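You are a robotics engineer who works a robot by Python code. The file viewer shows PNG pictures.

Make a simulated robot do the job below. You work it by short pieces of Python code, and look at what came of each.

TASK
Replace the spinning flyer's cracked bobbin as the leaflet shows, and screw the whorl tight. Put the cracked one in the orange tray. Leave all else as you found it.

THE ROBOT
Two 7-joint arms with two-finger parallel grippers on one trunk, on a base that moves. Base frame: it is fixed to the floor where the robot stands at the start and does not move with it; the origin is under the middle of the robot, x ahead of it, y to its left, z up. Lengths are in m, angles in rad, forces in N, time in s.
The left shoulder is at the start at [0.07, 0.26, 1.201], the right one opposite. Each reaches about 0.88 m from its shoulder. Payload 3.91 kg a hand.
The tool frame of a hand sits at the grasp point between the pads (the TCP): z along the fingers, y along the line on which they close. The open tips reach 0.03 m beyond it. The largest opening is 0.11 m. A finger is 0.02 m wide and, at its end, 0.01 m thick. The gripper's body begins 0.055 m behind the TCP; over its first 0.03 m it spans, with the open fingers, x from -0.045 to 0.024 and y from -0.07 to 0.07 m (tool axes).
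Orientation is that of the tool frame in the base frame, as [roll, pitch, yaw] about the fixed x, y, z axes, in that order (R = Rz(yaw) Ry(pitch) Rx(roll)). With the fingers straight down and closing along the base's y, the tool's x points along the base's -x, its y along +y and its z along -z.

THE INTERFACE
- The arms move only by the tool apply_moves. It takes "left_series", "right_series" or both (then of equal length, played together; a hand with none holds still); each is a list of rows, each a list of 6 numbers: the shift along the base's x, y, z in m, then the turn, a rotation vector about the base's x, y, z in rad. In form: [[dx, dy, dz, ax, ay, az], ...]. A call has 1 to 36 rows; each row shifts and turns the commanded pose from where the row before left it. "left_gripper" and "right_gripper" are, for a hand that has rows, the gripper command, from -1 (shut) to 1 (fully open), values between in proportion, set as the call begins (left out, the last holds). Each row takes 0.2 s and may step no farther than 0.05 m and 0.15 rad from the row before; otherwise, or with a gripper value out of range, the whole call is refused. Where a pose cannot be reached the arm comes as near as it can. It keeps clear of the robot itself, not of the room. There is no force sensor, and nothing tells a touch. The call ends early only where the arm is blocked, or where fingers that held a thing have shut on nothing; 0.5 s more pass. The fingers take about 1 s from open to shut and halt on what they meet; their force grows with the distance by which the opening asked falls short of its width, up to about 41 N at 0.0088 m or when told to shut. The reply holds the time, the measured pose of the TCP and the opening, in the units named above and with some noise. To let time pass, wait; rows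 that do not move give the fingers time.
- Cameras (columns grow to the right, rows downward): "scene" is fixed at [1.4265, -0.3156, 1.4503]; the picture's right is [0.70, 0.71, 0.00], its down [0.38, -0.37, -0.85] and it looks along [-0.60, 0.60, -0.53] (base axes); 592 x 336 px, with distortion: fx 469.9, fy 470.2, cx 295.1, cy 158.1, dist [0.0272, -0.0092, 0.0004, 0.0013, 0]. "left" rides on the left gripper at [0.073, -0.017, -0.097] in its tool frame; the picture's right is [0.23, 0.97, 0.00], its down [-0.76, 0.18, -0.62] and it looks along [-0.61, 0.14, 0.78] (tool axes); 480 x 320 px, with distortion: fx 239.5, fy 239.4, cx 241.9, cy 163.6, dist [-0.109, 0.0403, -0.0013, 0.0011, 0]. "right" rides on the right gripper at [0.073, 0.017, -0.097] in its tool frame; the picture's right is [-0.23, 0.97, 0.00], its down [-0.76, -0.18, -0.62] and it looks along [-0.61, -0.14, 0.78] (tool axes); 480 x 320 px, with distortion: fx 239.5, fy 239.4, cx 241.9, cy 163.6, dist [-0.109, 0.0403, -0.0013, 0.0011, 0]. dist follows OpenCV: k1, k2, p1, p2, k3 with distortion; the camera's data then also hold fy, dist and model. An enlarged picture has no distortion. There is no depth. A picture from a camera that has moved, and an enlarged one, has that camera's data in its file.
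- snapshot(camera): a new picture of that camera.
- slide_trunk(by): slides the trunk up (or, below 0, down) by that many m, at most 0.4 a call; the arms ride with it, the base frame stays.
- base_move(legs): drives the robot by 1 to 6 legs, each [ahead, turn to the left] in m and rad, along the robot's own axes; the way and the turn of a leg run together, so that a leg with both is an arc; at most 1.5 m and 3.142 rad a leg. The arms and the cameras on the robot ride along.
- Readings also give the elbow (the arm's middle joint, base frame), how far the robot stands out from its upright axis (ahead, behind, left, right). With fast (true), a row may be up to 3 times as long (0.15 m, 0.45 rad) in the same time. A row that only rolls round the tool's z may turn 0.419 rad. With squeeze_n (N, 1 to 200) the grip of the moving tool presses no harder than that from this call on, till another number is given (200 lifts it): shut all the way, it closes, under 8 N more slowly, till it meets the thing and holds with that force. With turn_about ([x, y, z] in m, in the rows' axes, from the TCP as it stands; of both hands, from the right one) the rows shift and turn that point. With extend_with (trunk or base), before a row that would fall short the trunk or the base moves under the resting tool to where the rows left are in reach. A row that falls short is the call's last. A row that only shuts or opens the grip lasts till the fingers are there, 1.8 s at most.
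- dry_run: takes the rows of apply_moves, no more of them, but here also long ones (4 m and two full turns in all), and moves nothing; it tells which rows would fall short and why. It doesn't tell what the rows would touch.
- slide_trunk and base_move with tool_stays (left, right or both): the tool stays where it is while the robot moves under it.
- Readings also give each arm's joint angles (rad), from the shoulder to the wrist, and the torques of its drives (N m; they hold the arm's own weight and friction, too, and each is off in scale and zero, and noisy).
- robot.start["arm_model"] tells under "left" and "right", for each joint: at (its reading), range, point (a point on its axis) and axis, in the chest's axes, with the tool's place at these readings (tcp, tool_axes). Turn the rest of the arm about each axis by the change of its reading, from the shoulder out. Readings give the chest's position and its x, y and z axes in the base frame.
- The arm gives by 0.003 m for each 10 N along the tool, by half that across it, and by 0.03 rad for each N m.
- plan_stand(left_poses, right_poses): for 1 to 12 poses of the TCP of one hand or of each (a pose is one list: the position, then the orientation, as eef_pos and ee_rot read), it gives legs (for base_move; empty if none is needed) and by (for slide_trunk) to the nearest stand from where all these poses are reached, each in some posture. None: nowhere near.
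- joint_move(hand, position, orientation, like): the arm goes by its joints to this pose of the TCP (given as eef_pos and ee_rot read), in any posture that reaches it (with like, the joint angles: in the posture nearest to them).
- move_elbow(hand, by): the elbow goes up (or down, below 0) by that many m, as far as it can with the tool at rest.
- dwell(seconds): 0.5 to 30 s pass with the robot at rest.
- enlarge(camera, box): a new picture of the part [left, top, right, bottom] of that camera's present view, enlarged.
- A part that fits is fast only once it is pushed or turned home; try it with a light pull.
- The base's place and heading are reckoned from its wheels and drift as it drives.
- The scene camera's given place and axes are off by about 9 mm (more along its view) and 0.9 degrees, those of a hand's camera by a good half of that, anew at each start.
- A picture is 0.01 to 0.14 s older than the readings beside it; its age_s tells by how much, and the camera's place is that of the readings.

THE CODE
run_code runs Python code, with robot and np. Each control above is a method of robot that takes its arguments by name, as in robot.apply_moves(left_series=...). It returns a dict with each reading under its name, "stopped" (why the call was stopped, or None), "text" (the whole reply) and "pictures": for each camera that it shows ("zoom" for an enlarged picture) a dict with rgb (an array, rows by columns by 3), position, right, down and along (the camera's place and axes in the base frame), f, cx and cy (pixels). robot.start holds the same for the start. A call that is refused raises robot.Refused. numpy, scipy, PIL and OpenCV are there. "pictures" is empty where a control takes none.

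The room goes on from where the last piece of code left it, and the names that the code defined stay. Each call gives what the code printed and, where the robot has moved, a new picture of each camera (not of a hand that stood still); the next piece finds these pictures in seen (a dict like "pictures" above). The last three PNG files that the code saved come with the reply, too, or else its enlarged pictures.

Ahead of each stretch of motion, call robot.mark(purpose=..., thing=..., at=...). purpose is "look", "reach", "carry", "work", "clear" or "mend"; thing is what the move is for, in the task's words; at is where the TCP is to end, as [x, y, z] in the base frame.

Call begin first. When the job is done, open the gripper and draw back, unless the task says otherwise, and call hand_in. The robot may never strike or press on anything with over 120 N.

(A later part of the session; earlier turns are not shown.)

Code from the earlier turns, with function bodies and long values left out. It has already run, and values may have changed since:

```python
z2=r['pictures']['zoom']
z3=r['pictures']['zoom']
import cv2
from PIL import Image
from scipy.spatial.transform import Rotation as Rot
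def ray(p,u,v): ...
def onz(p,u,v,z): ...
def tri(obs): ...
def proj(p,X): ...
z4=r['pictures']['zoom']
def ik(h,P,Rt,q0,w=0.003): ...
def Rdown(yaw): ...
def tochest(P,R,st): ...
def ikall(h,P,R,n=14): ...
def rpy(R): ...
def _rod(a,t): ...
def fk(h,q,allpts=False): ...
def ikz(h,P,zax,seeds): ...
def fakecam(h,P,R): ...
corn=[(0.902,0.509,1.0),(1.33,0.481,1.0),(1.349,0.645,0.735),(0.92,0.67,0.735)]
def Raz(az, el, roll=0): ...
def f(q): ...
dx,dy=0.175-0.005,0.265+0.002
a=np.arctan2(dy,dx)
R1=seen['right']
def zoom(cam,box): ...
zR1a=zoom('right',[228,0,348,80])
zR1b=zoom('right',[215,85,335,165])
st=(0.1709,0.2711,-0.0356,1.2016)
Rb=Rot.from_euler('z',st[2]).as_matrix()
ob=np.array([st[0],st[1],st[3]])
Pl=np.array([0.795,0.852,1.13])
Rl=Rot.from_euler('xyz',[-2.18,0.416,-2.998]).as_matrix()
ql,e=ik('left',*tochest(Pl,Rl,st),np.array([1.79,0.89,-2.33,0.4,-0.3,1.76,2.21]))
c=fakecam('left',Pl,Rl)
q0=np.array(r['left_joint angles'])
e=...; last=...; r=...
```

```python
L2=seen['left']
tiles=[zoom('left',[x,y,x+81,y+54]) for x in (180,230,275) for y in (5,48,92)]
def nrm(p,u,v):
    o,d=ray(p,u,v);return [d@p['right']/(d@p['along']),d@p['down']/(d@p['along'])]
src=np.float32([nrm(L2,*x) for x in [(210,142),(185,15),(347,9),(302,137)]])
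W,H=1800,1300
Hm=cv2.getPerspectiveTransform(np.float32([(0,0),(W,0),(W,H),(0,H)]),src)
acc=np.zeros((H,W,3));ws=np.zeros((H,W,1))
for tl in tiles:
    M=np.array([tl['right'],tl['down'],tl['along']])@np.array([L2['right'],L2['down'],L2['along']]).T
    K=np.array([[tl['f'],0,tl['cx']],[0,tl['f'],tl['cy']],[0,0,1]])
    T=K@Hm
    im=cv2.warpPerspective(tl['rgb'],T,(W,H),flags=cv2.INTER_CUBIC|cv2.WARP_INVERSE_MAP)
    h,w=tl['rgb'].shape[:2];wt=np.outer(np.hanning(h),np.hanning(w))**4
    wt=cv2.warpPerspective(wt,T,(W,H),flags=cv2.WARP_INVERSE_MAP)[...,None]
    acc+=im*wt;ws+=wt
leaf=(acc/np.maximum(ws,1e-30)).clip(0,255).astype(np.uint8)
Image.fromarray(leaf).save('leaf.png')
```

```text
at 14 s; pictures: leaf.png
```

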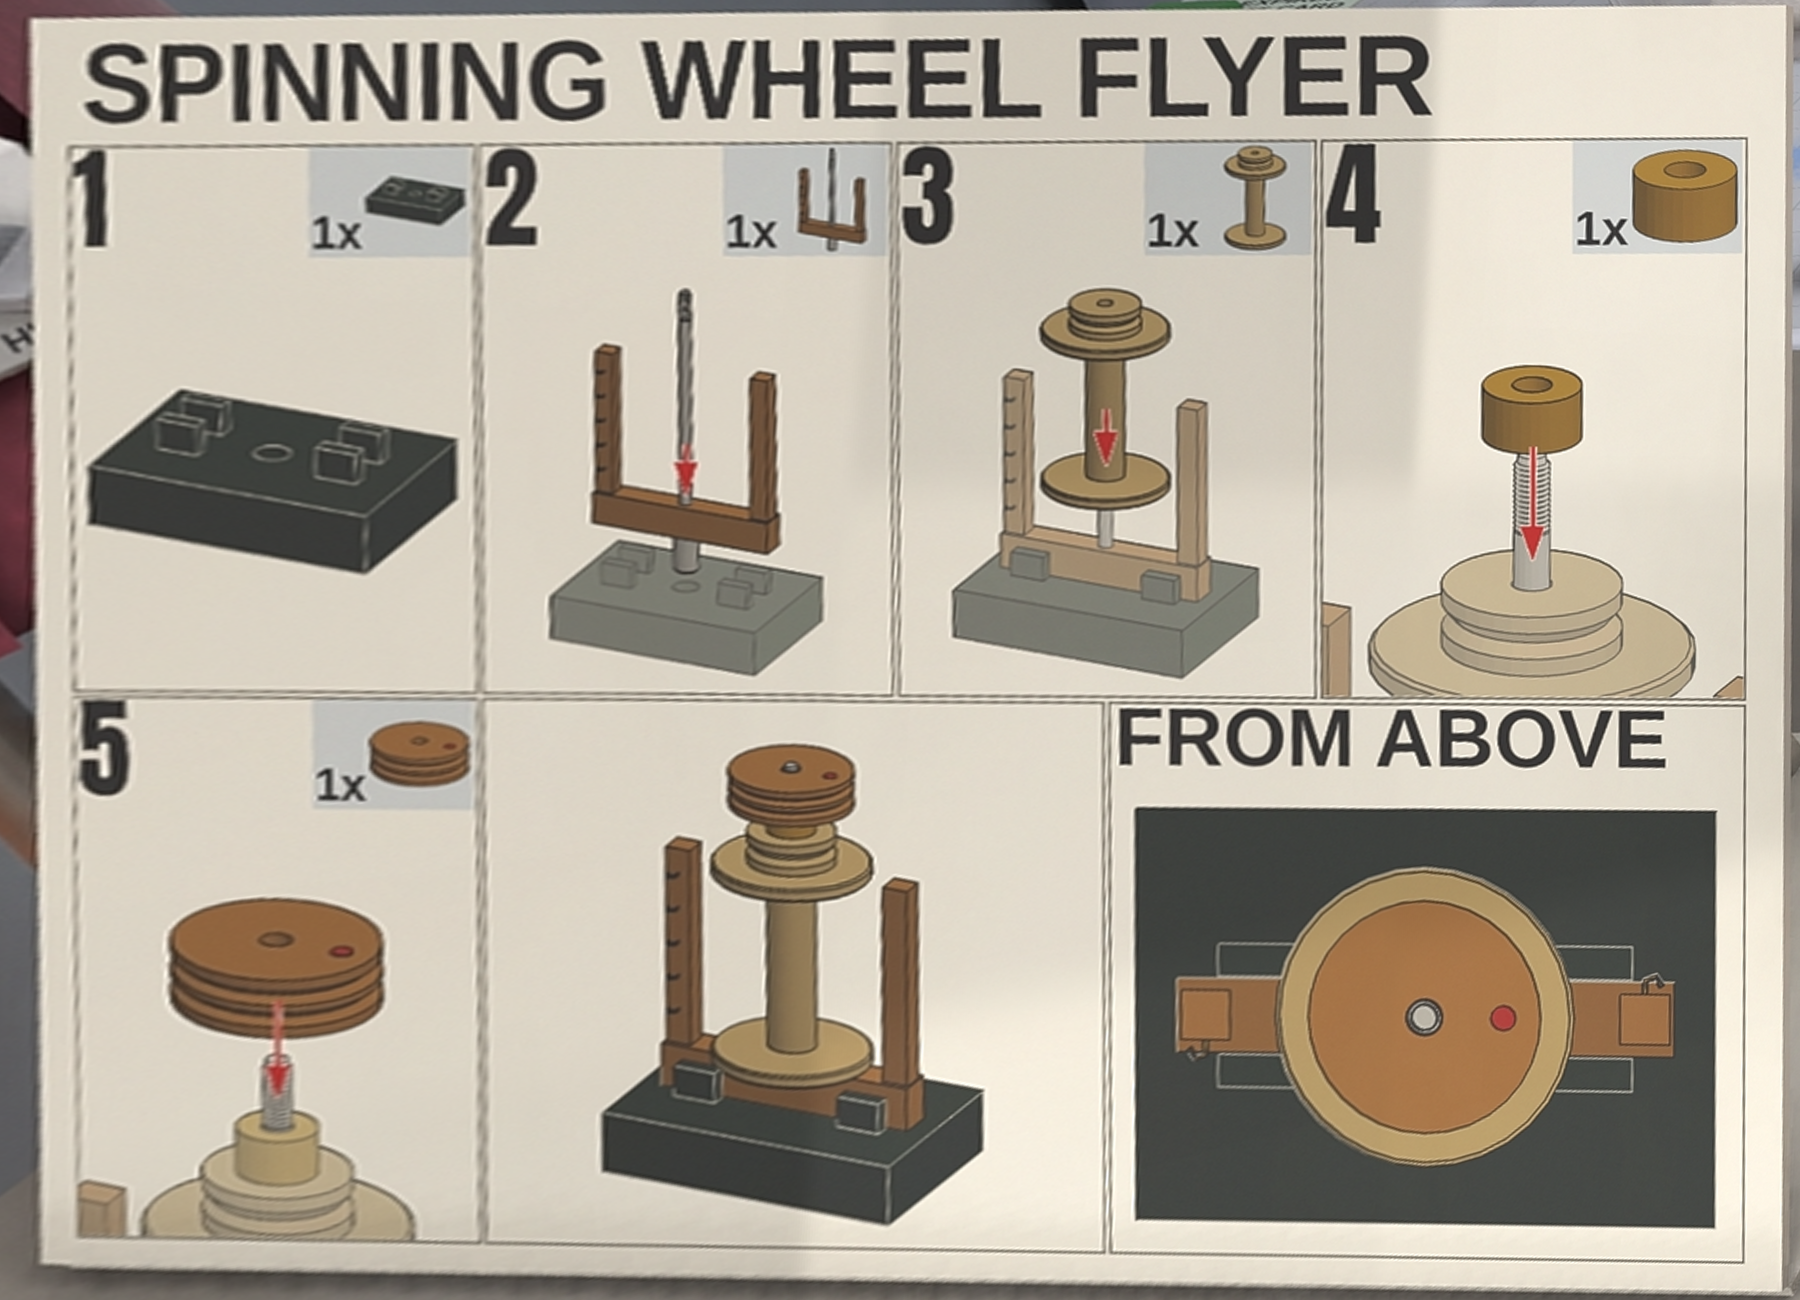

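```python
Image.fromarray(leaf[330:700,1340:1740]).resize((1200,1110),Image.BICUBIC).save('a.png')
Image.fromarray(leaf[870:1240,90:470]).resize((1140,1110),Image.BICUBIC).save('b.png')
Image.fromarray(leaf[270:680,520:860]).resize((1020,1230),Image.BICUBIC).save('c.png')
```

```text
at 14 s; pictures: a.png, b.png, c.png
```

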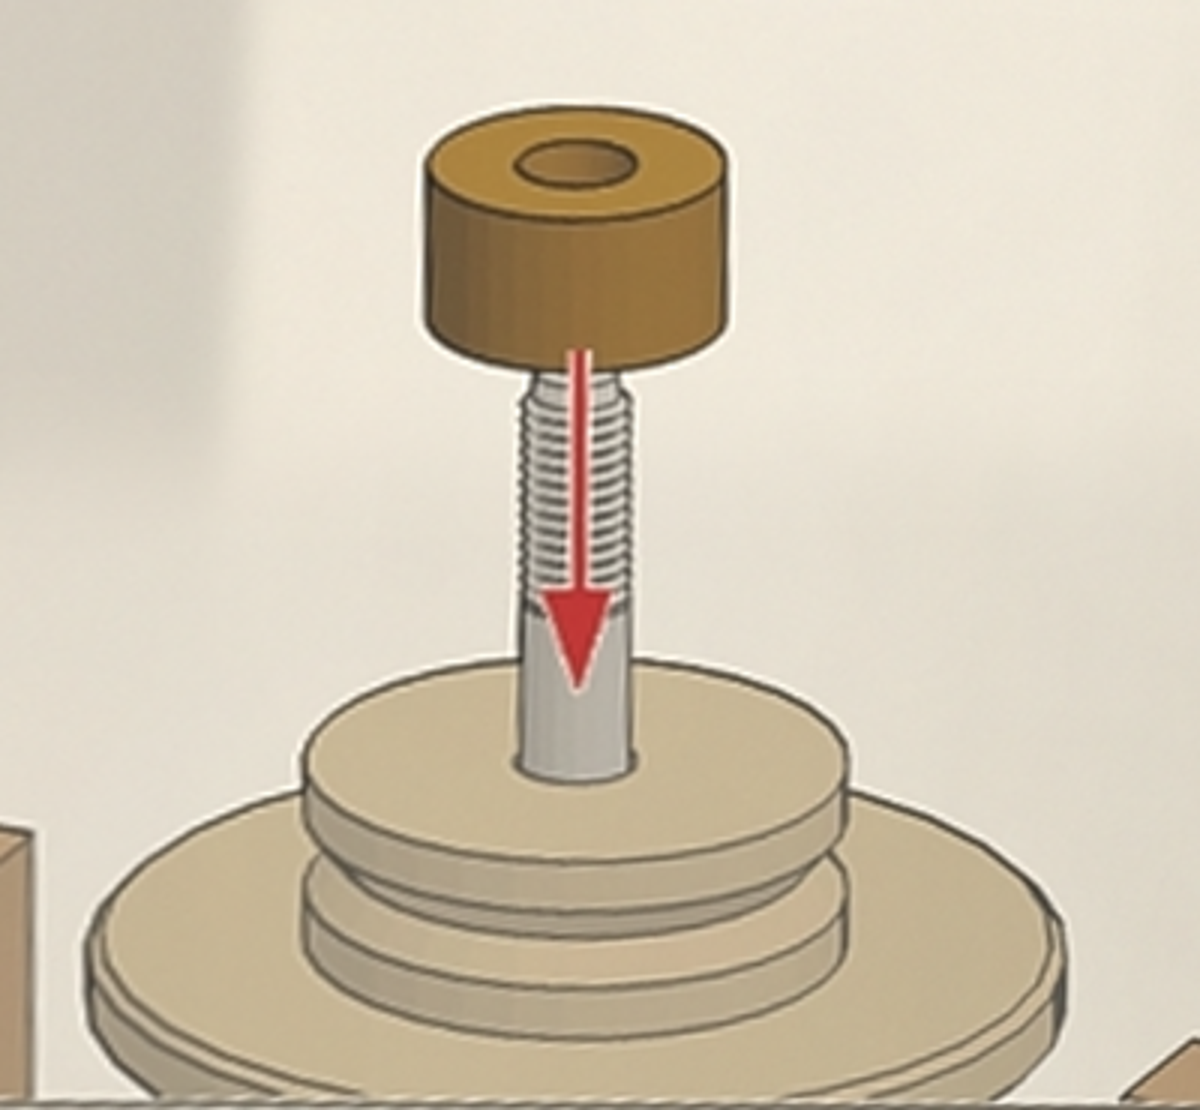

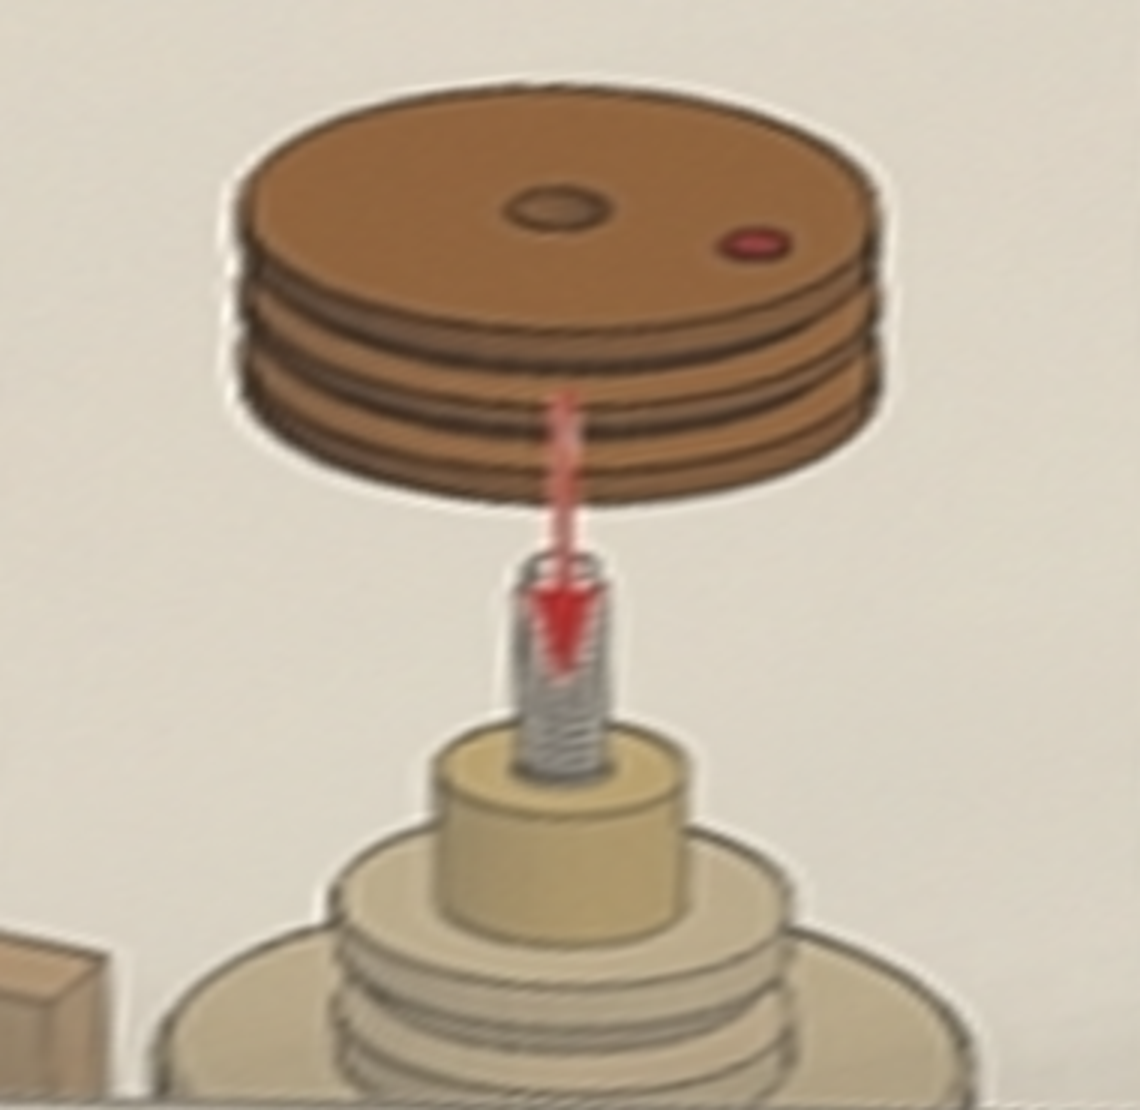

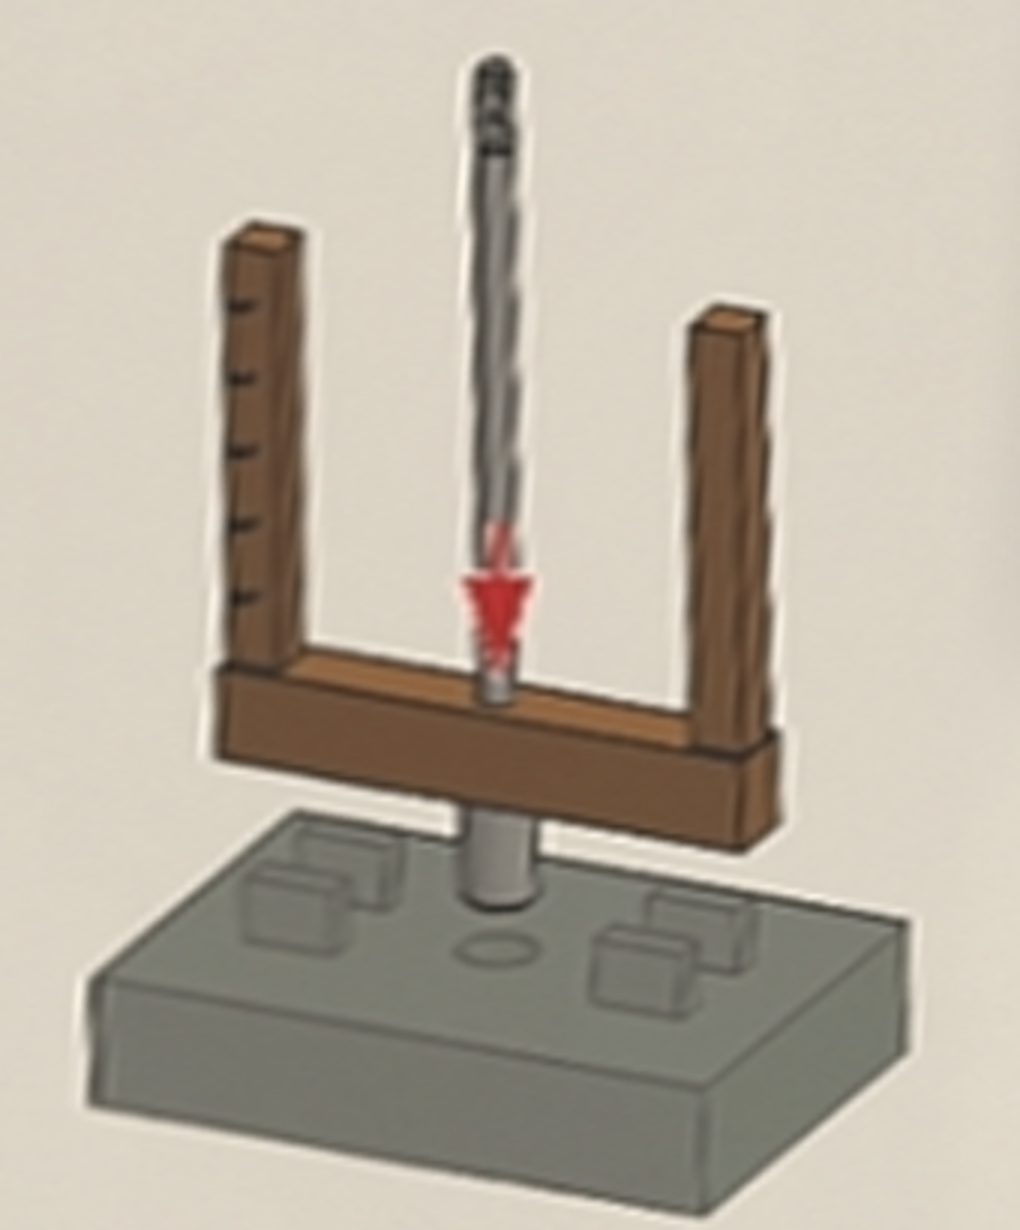

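```python
for i in range(4):
    r=robot.snapshot(camera='right');p=r['pictures']['right'];print(list(r.keys()),r['text'],p['position'],p['along'],p['right'])
for i in range(3):
    p=zoom('right',[252,14,332,68]);print(p['position'],p['along'],p['f'],p['cx'],p['cy'],p['rgb'].shape)
print(R1['position'],R1['along'],last['right_eef_pos'],last['right_ee_rot'])
print([ (t['position'],t['along']) for t in tiles[:3]])
print(tri([(zR1a,254,173),(z3,387,228)]),tri([(zR1a,254,173),(z4,289,71)]))
print(tri([(zR1b,249,254.5),(z2,289.5,71.5)]))
print([m for m in dir(robot) if not m.startswith('_')])
```

```text
['stopped', 'text', 'taken', 'pictures'] taken [0.5552 0.2681 1.2699] [ 0.5995 -0.1631 -0.7835] [ 0.2606  0.9655 -0.0016]
['stopped', 'text', 'taken', 'pictures'] taken [0.5552 0.2681 1.2699] [ 0.5995 -0.1631 -0.7835] [ 0.2606  0.9655 -0.0016]
['stopped', 'text', 'taken', 'pictures'] taken [0.5552 0.2681 1.2699] [ 0.5995 -0.1631 -0.7835] [ 0.2606  0.9655 -0.0016]
['stopped', 'text', 'taken', 'pictures'] taken [0.5552 0.2681 1.2699] [ 0.5995 -0.1631 -0.7835] [ 0.2606  0.9655 -0.0016]
[0.5552 0.2681 1.2699] [ 0.5995 -0.1631 -0.7835] 1281.0 -39.9 839.2 (320, 480, 3)
[0.5552 0.2681 1.2699] [ 0.5995 -0.1631 -0.7835] 1281.0 -39.9 839.2 (320, 480, 3)
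[0.5552 0.2681 1.2699] [ 0.5995 -0.1631 -0.7835] 1281.0 -39.9 839.2 (320, 480, 3)
[0.5548 0.2684 1.27  ] [ 0.5997 -0.1638 -0.7833] [0.6281, 0.2491, 1.173] [3.141, -0.001, 3.106]
[(array([0.6911, 0.9077, 1.1636]), array([ 0.8562, -0.4434, -0.2654])), (array([0.6911, 0.9077, 1.1636]), array([ 0.8562, -0.4434, -0.2654])), (array([0.6911, 0.9077, 1.1636]), array([ 0.8562, -0.4434, -0.2654]))]
(array([0.6331, 0.3176, 0.9277]), array([0.0028, 0.0028])) (array([0.6373, 0.32  , 0.9334]), array([0.0055, 0.0055]))
(array([0.8511, 0.2702, 0.8622]), array([0.0048, 0.0048]))
['Refused', 'start']
at 14 s; pictures: 030_zoom.png, 031_zoom.png, 032_zoom.png
```

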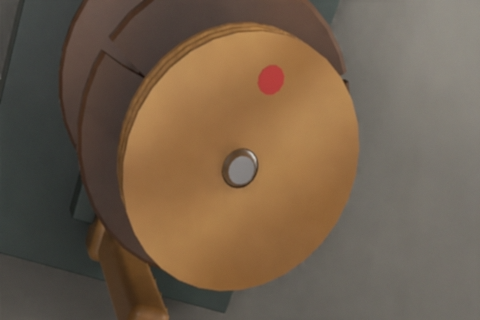

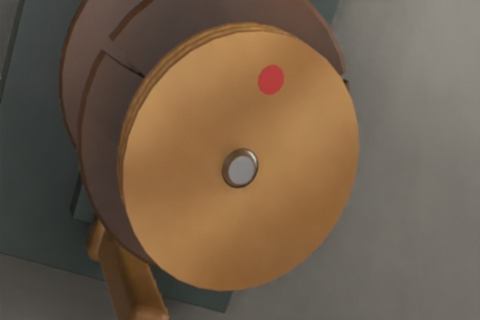

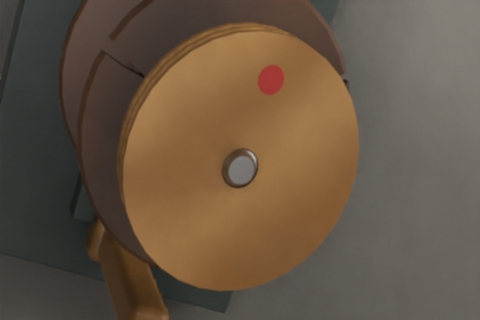

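```python
zR1w=zoom('right',[252,14,332,68]);zR1n=zoom('right',[237,106,317,160])
def pose(r,h): return np.array(r[h+'_eef_pos']),Rot.from_euler('xyz',r[h+'_ee_rot']).as_matrix()
cmd={'left':(Pl.copy(),Rl.copy()),'right':pose(last,'right')}
def ease(n,a=0.6):
    t=np.arange(n+1)/n; return (1-a)*t+a*(t-np.sin(2*np.pi*t)/(2*np.pi))*0.5+a*0.5*(3*t**2-2*t**3)
def seg(a,P,R=None,n=8,rv=None,e=0.5):
    P0,R0_=a
    if rv is None: rv=np.zeros(3) if R is None else Rot.from_matrix(R@R0_.T).as_rotvec()
    return [np.r_[(np.array(P)-P0)*d,np.array(rv)*d].tolist() for d in np.diff(ease(n,e))]
def after(a,rows):
    P,R=a[0].copy(),a[1].copy()
    for w in rows: P=P+np.array(w[:3]);R=Rot.from_rotvec(w[3:]).as_matrix()@R
    return P,R
def rep(r,hs):
    print('t',r['t'],'stopped',r['stopped'])
    for h in hs:
        P,R=pose(r,h)
        print(h,P,'err mm',((P-cmd[h][0])*1e3).round(1),'mrad',(Rot.from_matrix(R@cmd[h][1].T).as_rotvec()*1e3).round(0),'w',r[h+'_grip_width'],'\n   q',r[h+'_joint angles'],'tau',r[h+'_joint torques'])
def go(left=None,right=None,quiet=False,**k):
    global last
    a={};hs=[]
    if left is not None: a['left_series']=left;hs.append('left')
    if right is not None: a['right_series']=right;hs.append('right')
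    r=robot.apply_moves(**a,**k);last=r
    for h in hs: cmd[h]=after(cmd[h],a[h+'_series'])
    if r['stopped']: print(r['text'])
    if not quiet: rep(r,hs)
    return r
PLr=np.array([0.68,0.51,0.97]);RLr=Raz(-1.85,0.73)
c=fakecam('left',PLr,RLr);print(c['position'],[proj(c,(0.635,0.319,z)).round() for z in (0.76,0.85,0.93,0.98)])
rl=seg(cmd['left'],PLr,RLr,n=18)
rr=seg(cmd['right'],[0.635,0.319,1.09],Rdown(-1.9),n=18)
print(np.abs(rl).max(0),np.abs(rr).max(0))
print(robot.dry_run(left_series=rl,right_series=rr)['text'])
print(robot.dry_run(right_series=rr+[[0,0,-0.05,0,0,-1.85]]*2+[[0,0,-0.055,0,0,0]])['text'])
```

```text
[0.697  0.631  0.9803] [array([252.,  25.]), array([242.,  84.]), array([231., 141.]), array([225., 177.])]
[0.0087 0.026  0.0122 0.0178 0.0686 0.0983] [0.0005 0.0053 0.0063 0.0001 0.     0.1417]
every row is in reach
every row is in reach
at 14 s; pictures: scene, 033_zoom.png, 034_zoom.png
```

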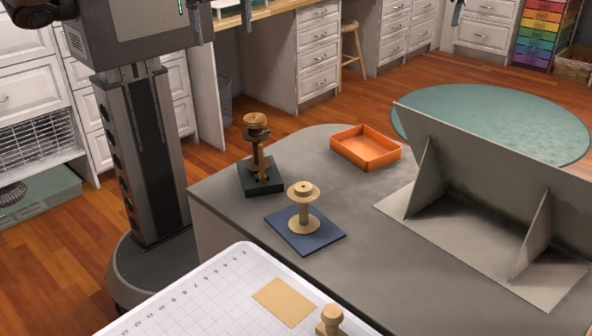

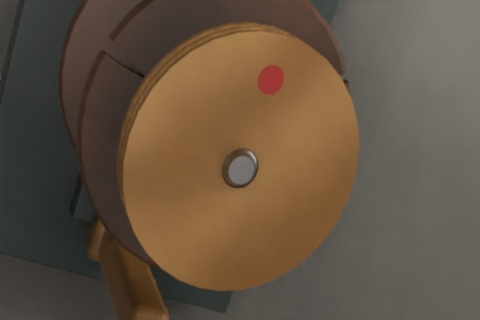

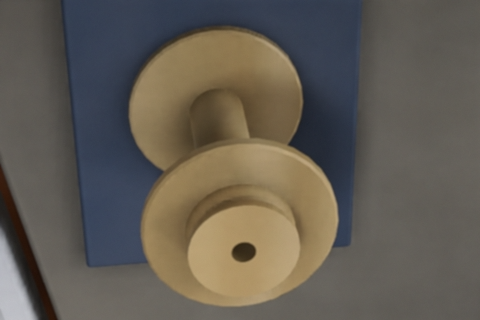

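```python
robot.mark(purpose='reach',thing='whorl',at=[0.635,0.319,0.937])
r=go(left=rl,right=rr,right_gripper=0.5)
def zat(cam,X,w=80,p=None):
    p=p or robot.snapshot(camera=cam)['pictures'][cam]
    u,v=proj(p,X);Hh,Ww=p['rgb'].shape[:2];h=w*Hh/Ww
    u=np.clip(u,w/2,Ww-w/2);v=np.clip(v,h/2,Hh-h/2)
    z=zoom(cam,[round(u-w/2),round(v-h/2),round(u+w/2),round(v+h/2)]);z['cam']=cam;z['r']={k:v for k,v in last.items() if k!='pictures'}
    return z
```

```text
t 17.6 stopped None
left [0.6797 0.5091 0.969 ] err mm [-0.3 -0.9 -1. ] mrad [2. 3. 1.] w 0.1098 
   q [1.82, 0.902, -2.155, 1.712, -0.597, 0.78, 0.805] tau [19.28, -4.52, 4.9, -0.38, 1.08, 0.57, 0.38]
right [0.6332 0.3183 1.0884] err mm [-1.8 -0.7 -1.6] mrad [-1.  4. -1.] w 0.083 
   q [2.138, -0.164, -1.833, 1.529, -1.232, 0.578, -1.131] tau [20.09, 5.91, 6.77, -3.73, -0.07, -0.18, -0.03]
at 18 s; pictures: scene, right, left
```

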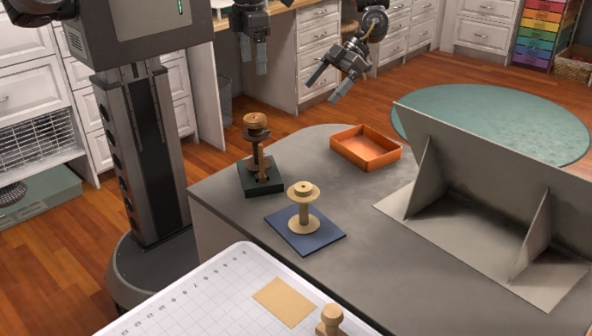

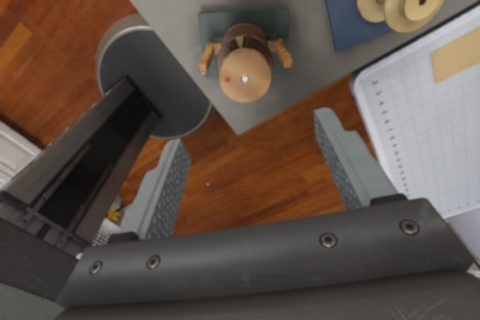

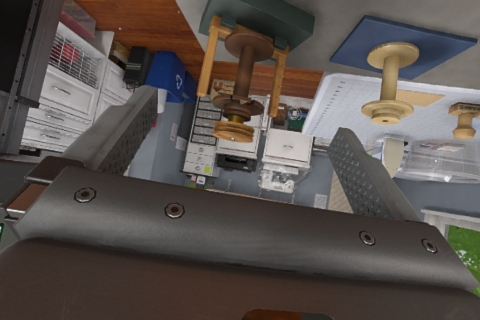

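```python
R2=seen['right'];L3=seen['left']
W0=np.array([0.635,0.319,0.925])
zR2=zat('right',W0,110)
zL3w=zoom('left',[190,92,280,152]);zL3f=zoom('left',[170,0,320,100]);zL3n=zoom('left',[320,35,460,128]);zL3n2=zoom('left',[348,80,428,134]);zL3n3=zoom('left',[352,32,432,86])
rL3=last
def show(ps,name='a.png',s=2,cols=2):
    ims=[p['rgb'] if isinstance(p,dict) else p for p in ps];h=max(i.shape[0] for i in ims);w=max(i.shape[1] for i in ims)
    cols=min(cols,len(ims));rows=-(-len(ims)//cols);o=np.zeros((h*rows,w*cols,3),np.uint8)
    for k,i in enumerate(ims): o[(k//cols)*h:(k//cols)*h+i.shape[0],(k%cols)*w:(k%cols)*w+i.shape[1]]=i
    Image.fromarray(o).resize((int(o.shape[1]*s),int(o.shape[0]*s)),Image.BICUBIC).save(name)
show([zR2,zL3w,zL3f,zL3n])
```

```text
at 18 s; pictures: a.png
```

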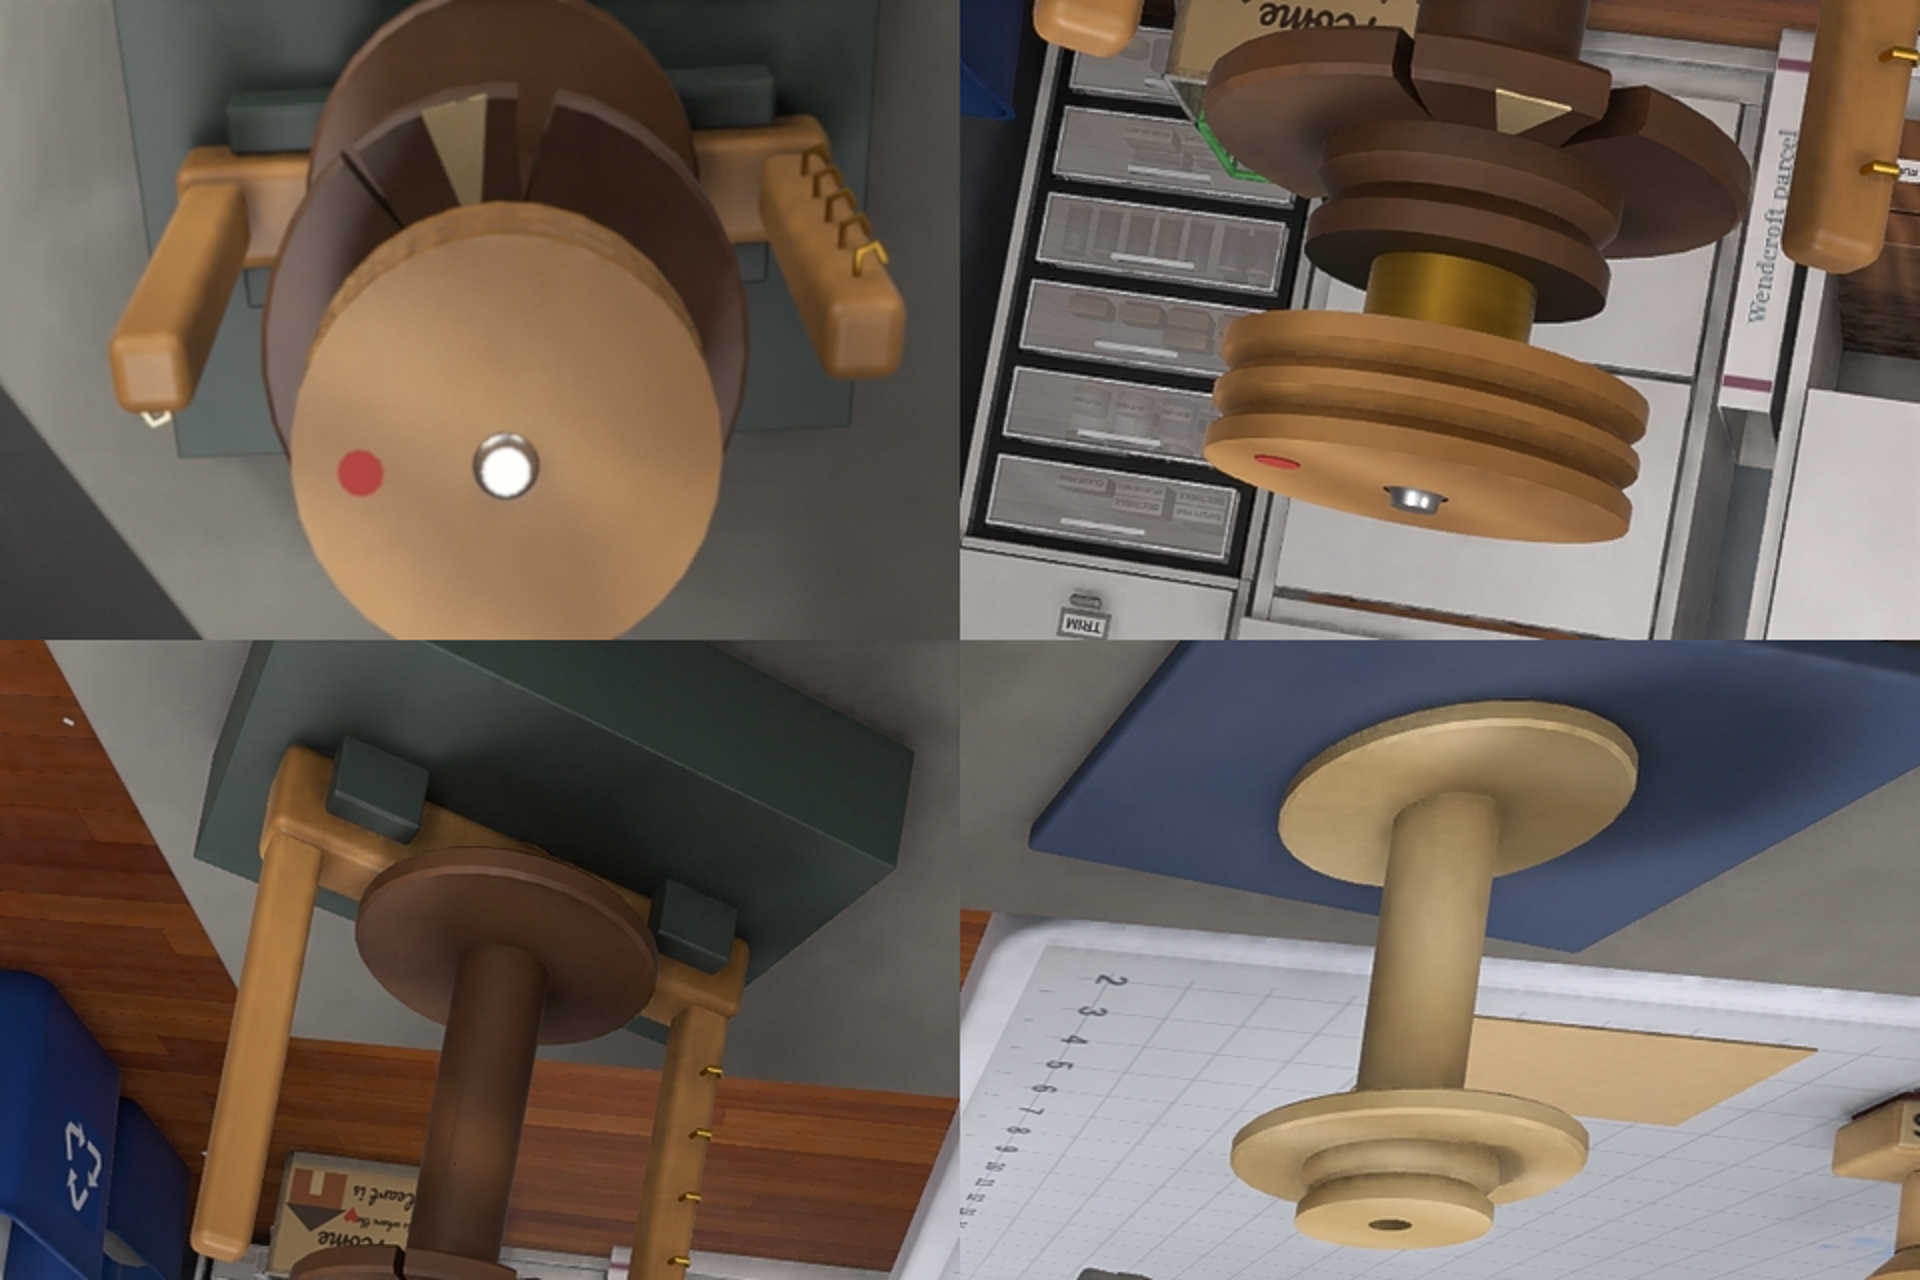

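```python
def pick(ps,k,u,v,s=2,cols=2):
    h=max(p['rgb'].shape[0] for p in ps);w=max(p['rgb'].shape[1] for p in ps)
    return (ps[k],(u+0.5)/s-0.5-(k%cols)*w,(v+0.5)/s-0.5-(k//cols)*h)
ps=[zR2,zL3w,zL3f,zL3n]
print(tri([(zR1w,240,169),pick(ps,0,506,471)]),tri([(zR1w,240,169),pick(ps,0,506,471),pick(ps,1,1415,508)]))
print(tri([(zR1n,243.5,251.5),pick(ps,3,1390,1224)]))
zR2b=zoom('right',[190,0,300,74]);zR2n=zoom('right',[315,0,450,90])
def rollseg(a,P,ang,n,e=0.5): return seg(a,P,n=n,rv=-a[1][:,2]*ang,e=e)
rr=rollseg(cmd['right'],[0.636,0.319,1.035],-1.85,7)
try:
    r=go(right=rr)
except robot.Refused as e:
    print('refused',e)
    r=go(right=rollseg(cmd['right'],[0.636,0.319,1.035],-1.85,15,e=0.25))
R3=r['pictures'].get('right')
zR3=zat('right',W0,130)
show([zR3])
```

```text
(array([0.6314, 0.3114, 0.9506]), array([0.0017, 0.0017])) (array([0.6328, 0.3101, 0.93  ]), array([0.0056, 0.0067, 0.0037]))
(array([0.8515, 0.266 , 0.8554]), array([0.0007, 0.0007]))
refused row 1 steps farther than a row can; nothing moved
t 21.1 stopped None
right [0.636  0.3185 1.0335] err mm [ 0.  -0.5 -1.5] mrad [1. 2. 1.] w 0.083 
   q [2.011, -0.168, -1.834, 1.55, -1.237, 0.442, 0.738] tau [21.35, 3.88, 7.43, -3.55, -0.14, -0.13, -0.03]
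at 21 s; pictures: scene, right, a.png
```

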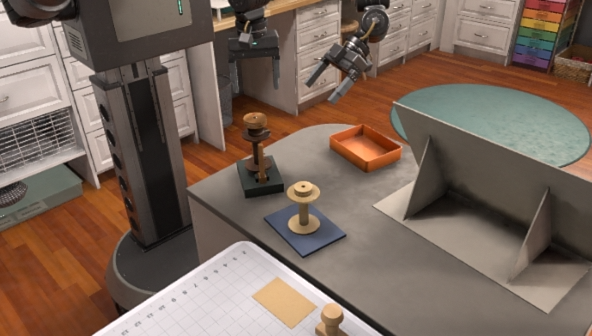

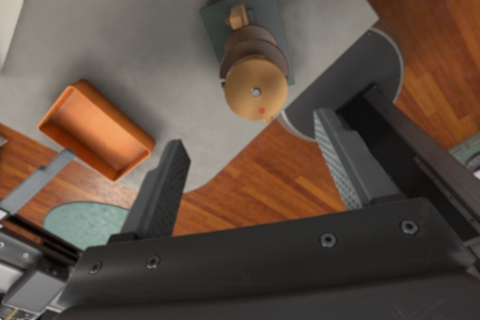

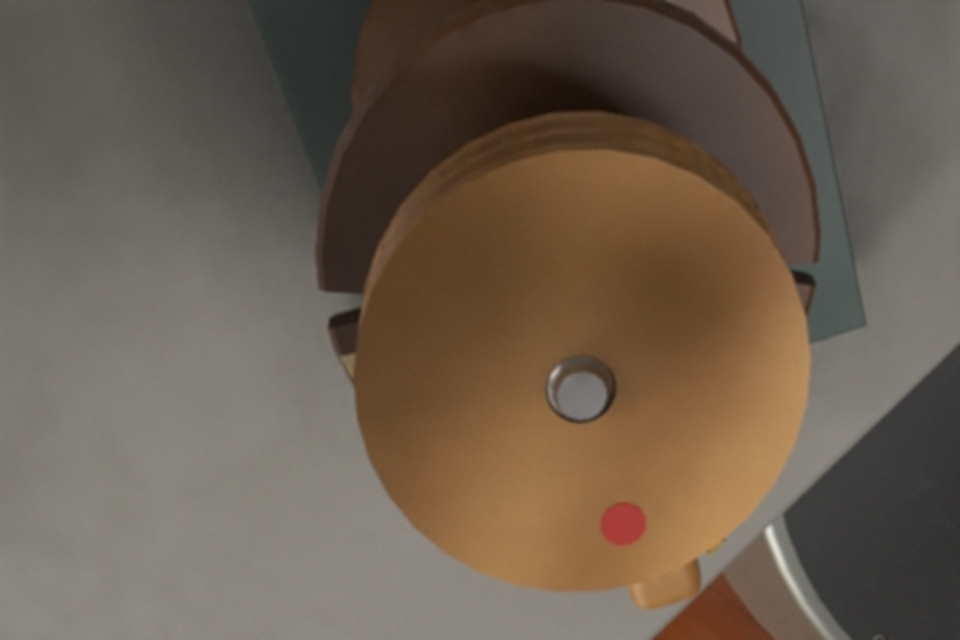

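```python
zR3b=zoom('right',[185,0,305,90]);zR3c=zoom('right',[325,0,415,60])
zS1=zoom('scene',[205,105,305,161]);zS2=zoom('scene',[210,145,310,201]);zS3=zoom('scene',[255,176,355,232]);zS4=zoom('scene',[255,205,355,261])
show([zR3b,zR3c,zR2b,zR2n],'a.png')
show([zS1,zS2,zS3,zS4],'b.png',s=1.5)
show([zR1w,zR1n,zL3n2,zR1b],'c.png')
def reddot(p):
    im=p['rgb'].astype(float);m=((im[...,0]>1.9*im[...,1])&(im[...,2]>0.8*im[...,1])&(im[...,0]>90)).astype(np.uint8)
    n,lab,stt,cen=cv2.connectedComponentsWithStats(m)
    if n<2: return None
    k=1+np.argmax(stt[1:,4]);return (p,*cen[k])
for p in (zR1w,zR2,zR3,zL3w,zS1): print(reddot(p)[1:])
```

```text
(np.float64(270.63953488372096), np.float64(79.53294573643412))
(np.float64(179.8048128342246), np.float64(236.28342245989305))
(np.float64(311.13312693498455), np.float64(261.7863777089783))
(np.float64(158.2608695652174), np.float64(230.69565217391303))
(np.float64(285.9130434782609), np.float64(54.891304347826086))
at 21 s; pictures: a.png, b.png, c.png
```

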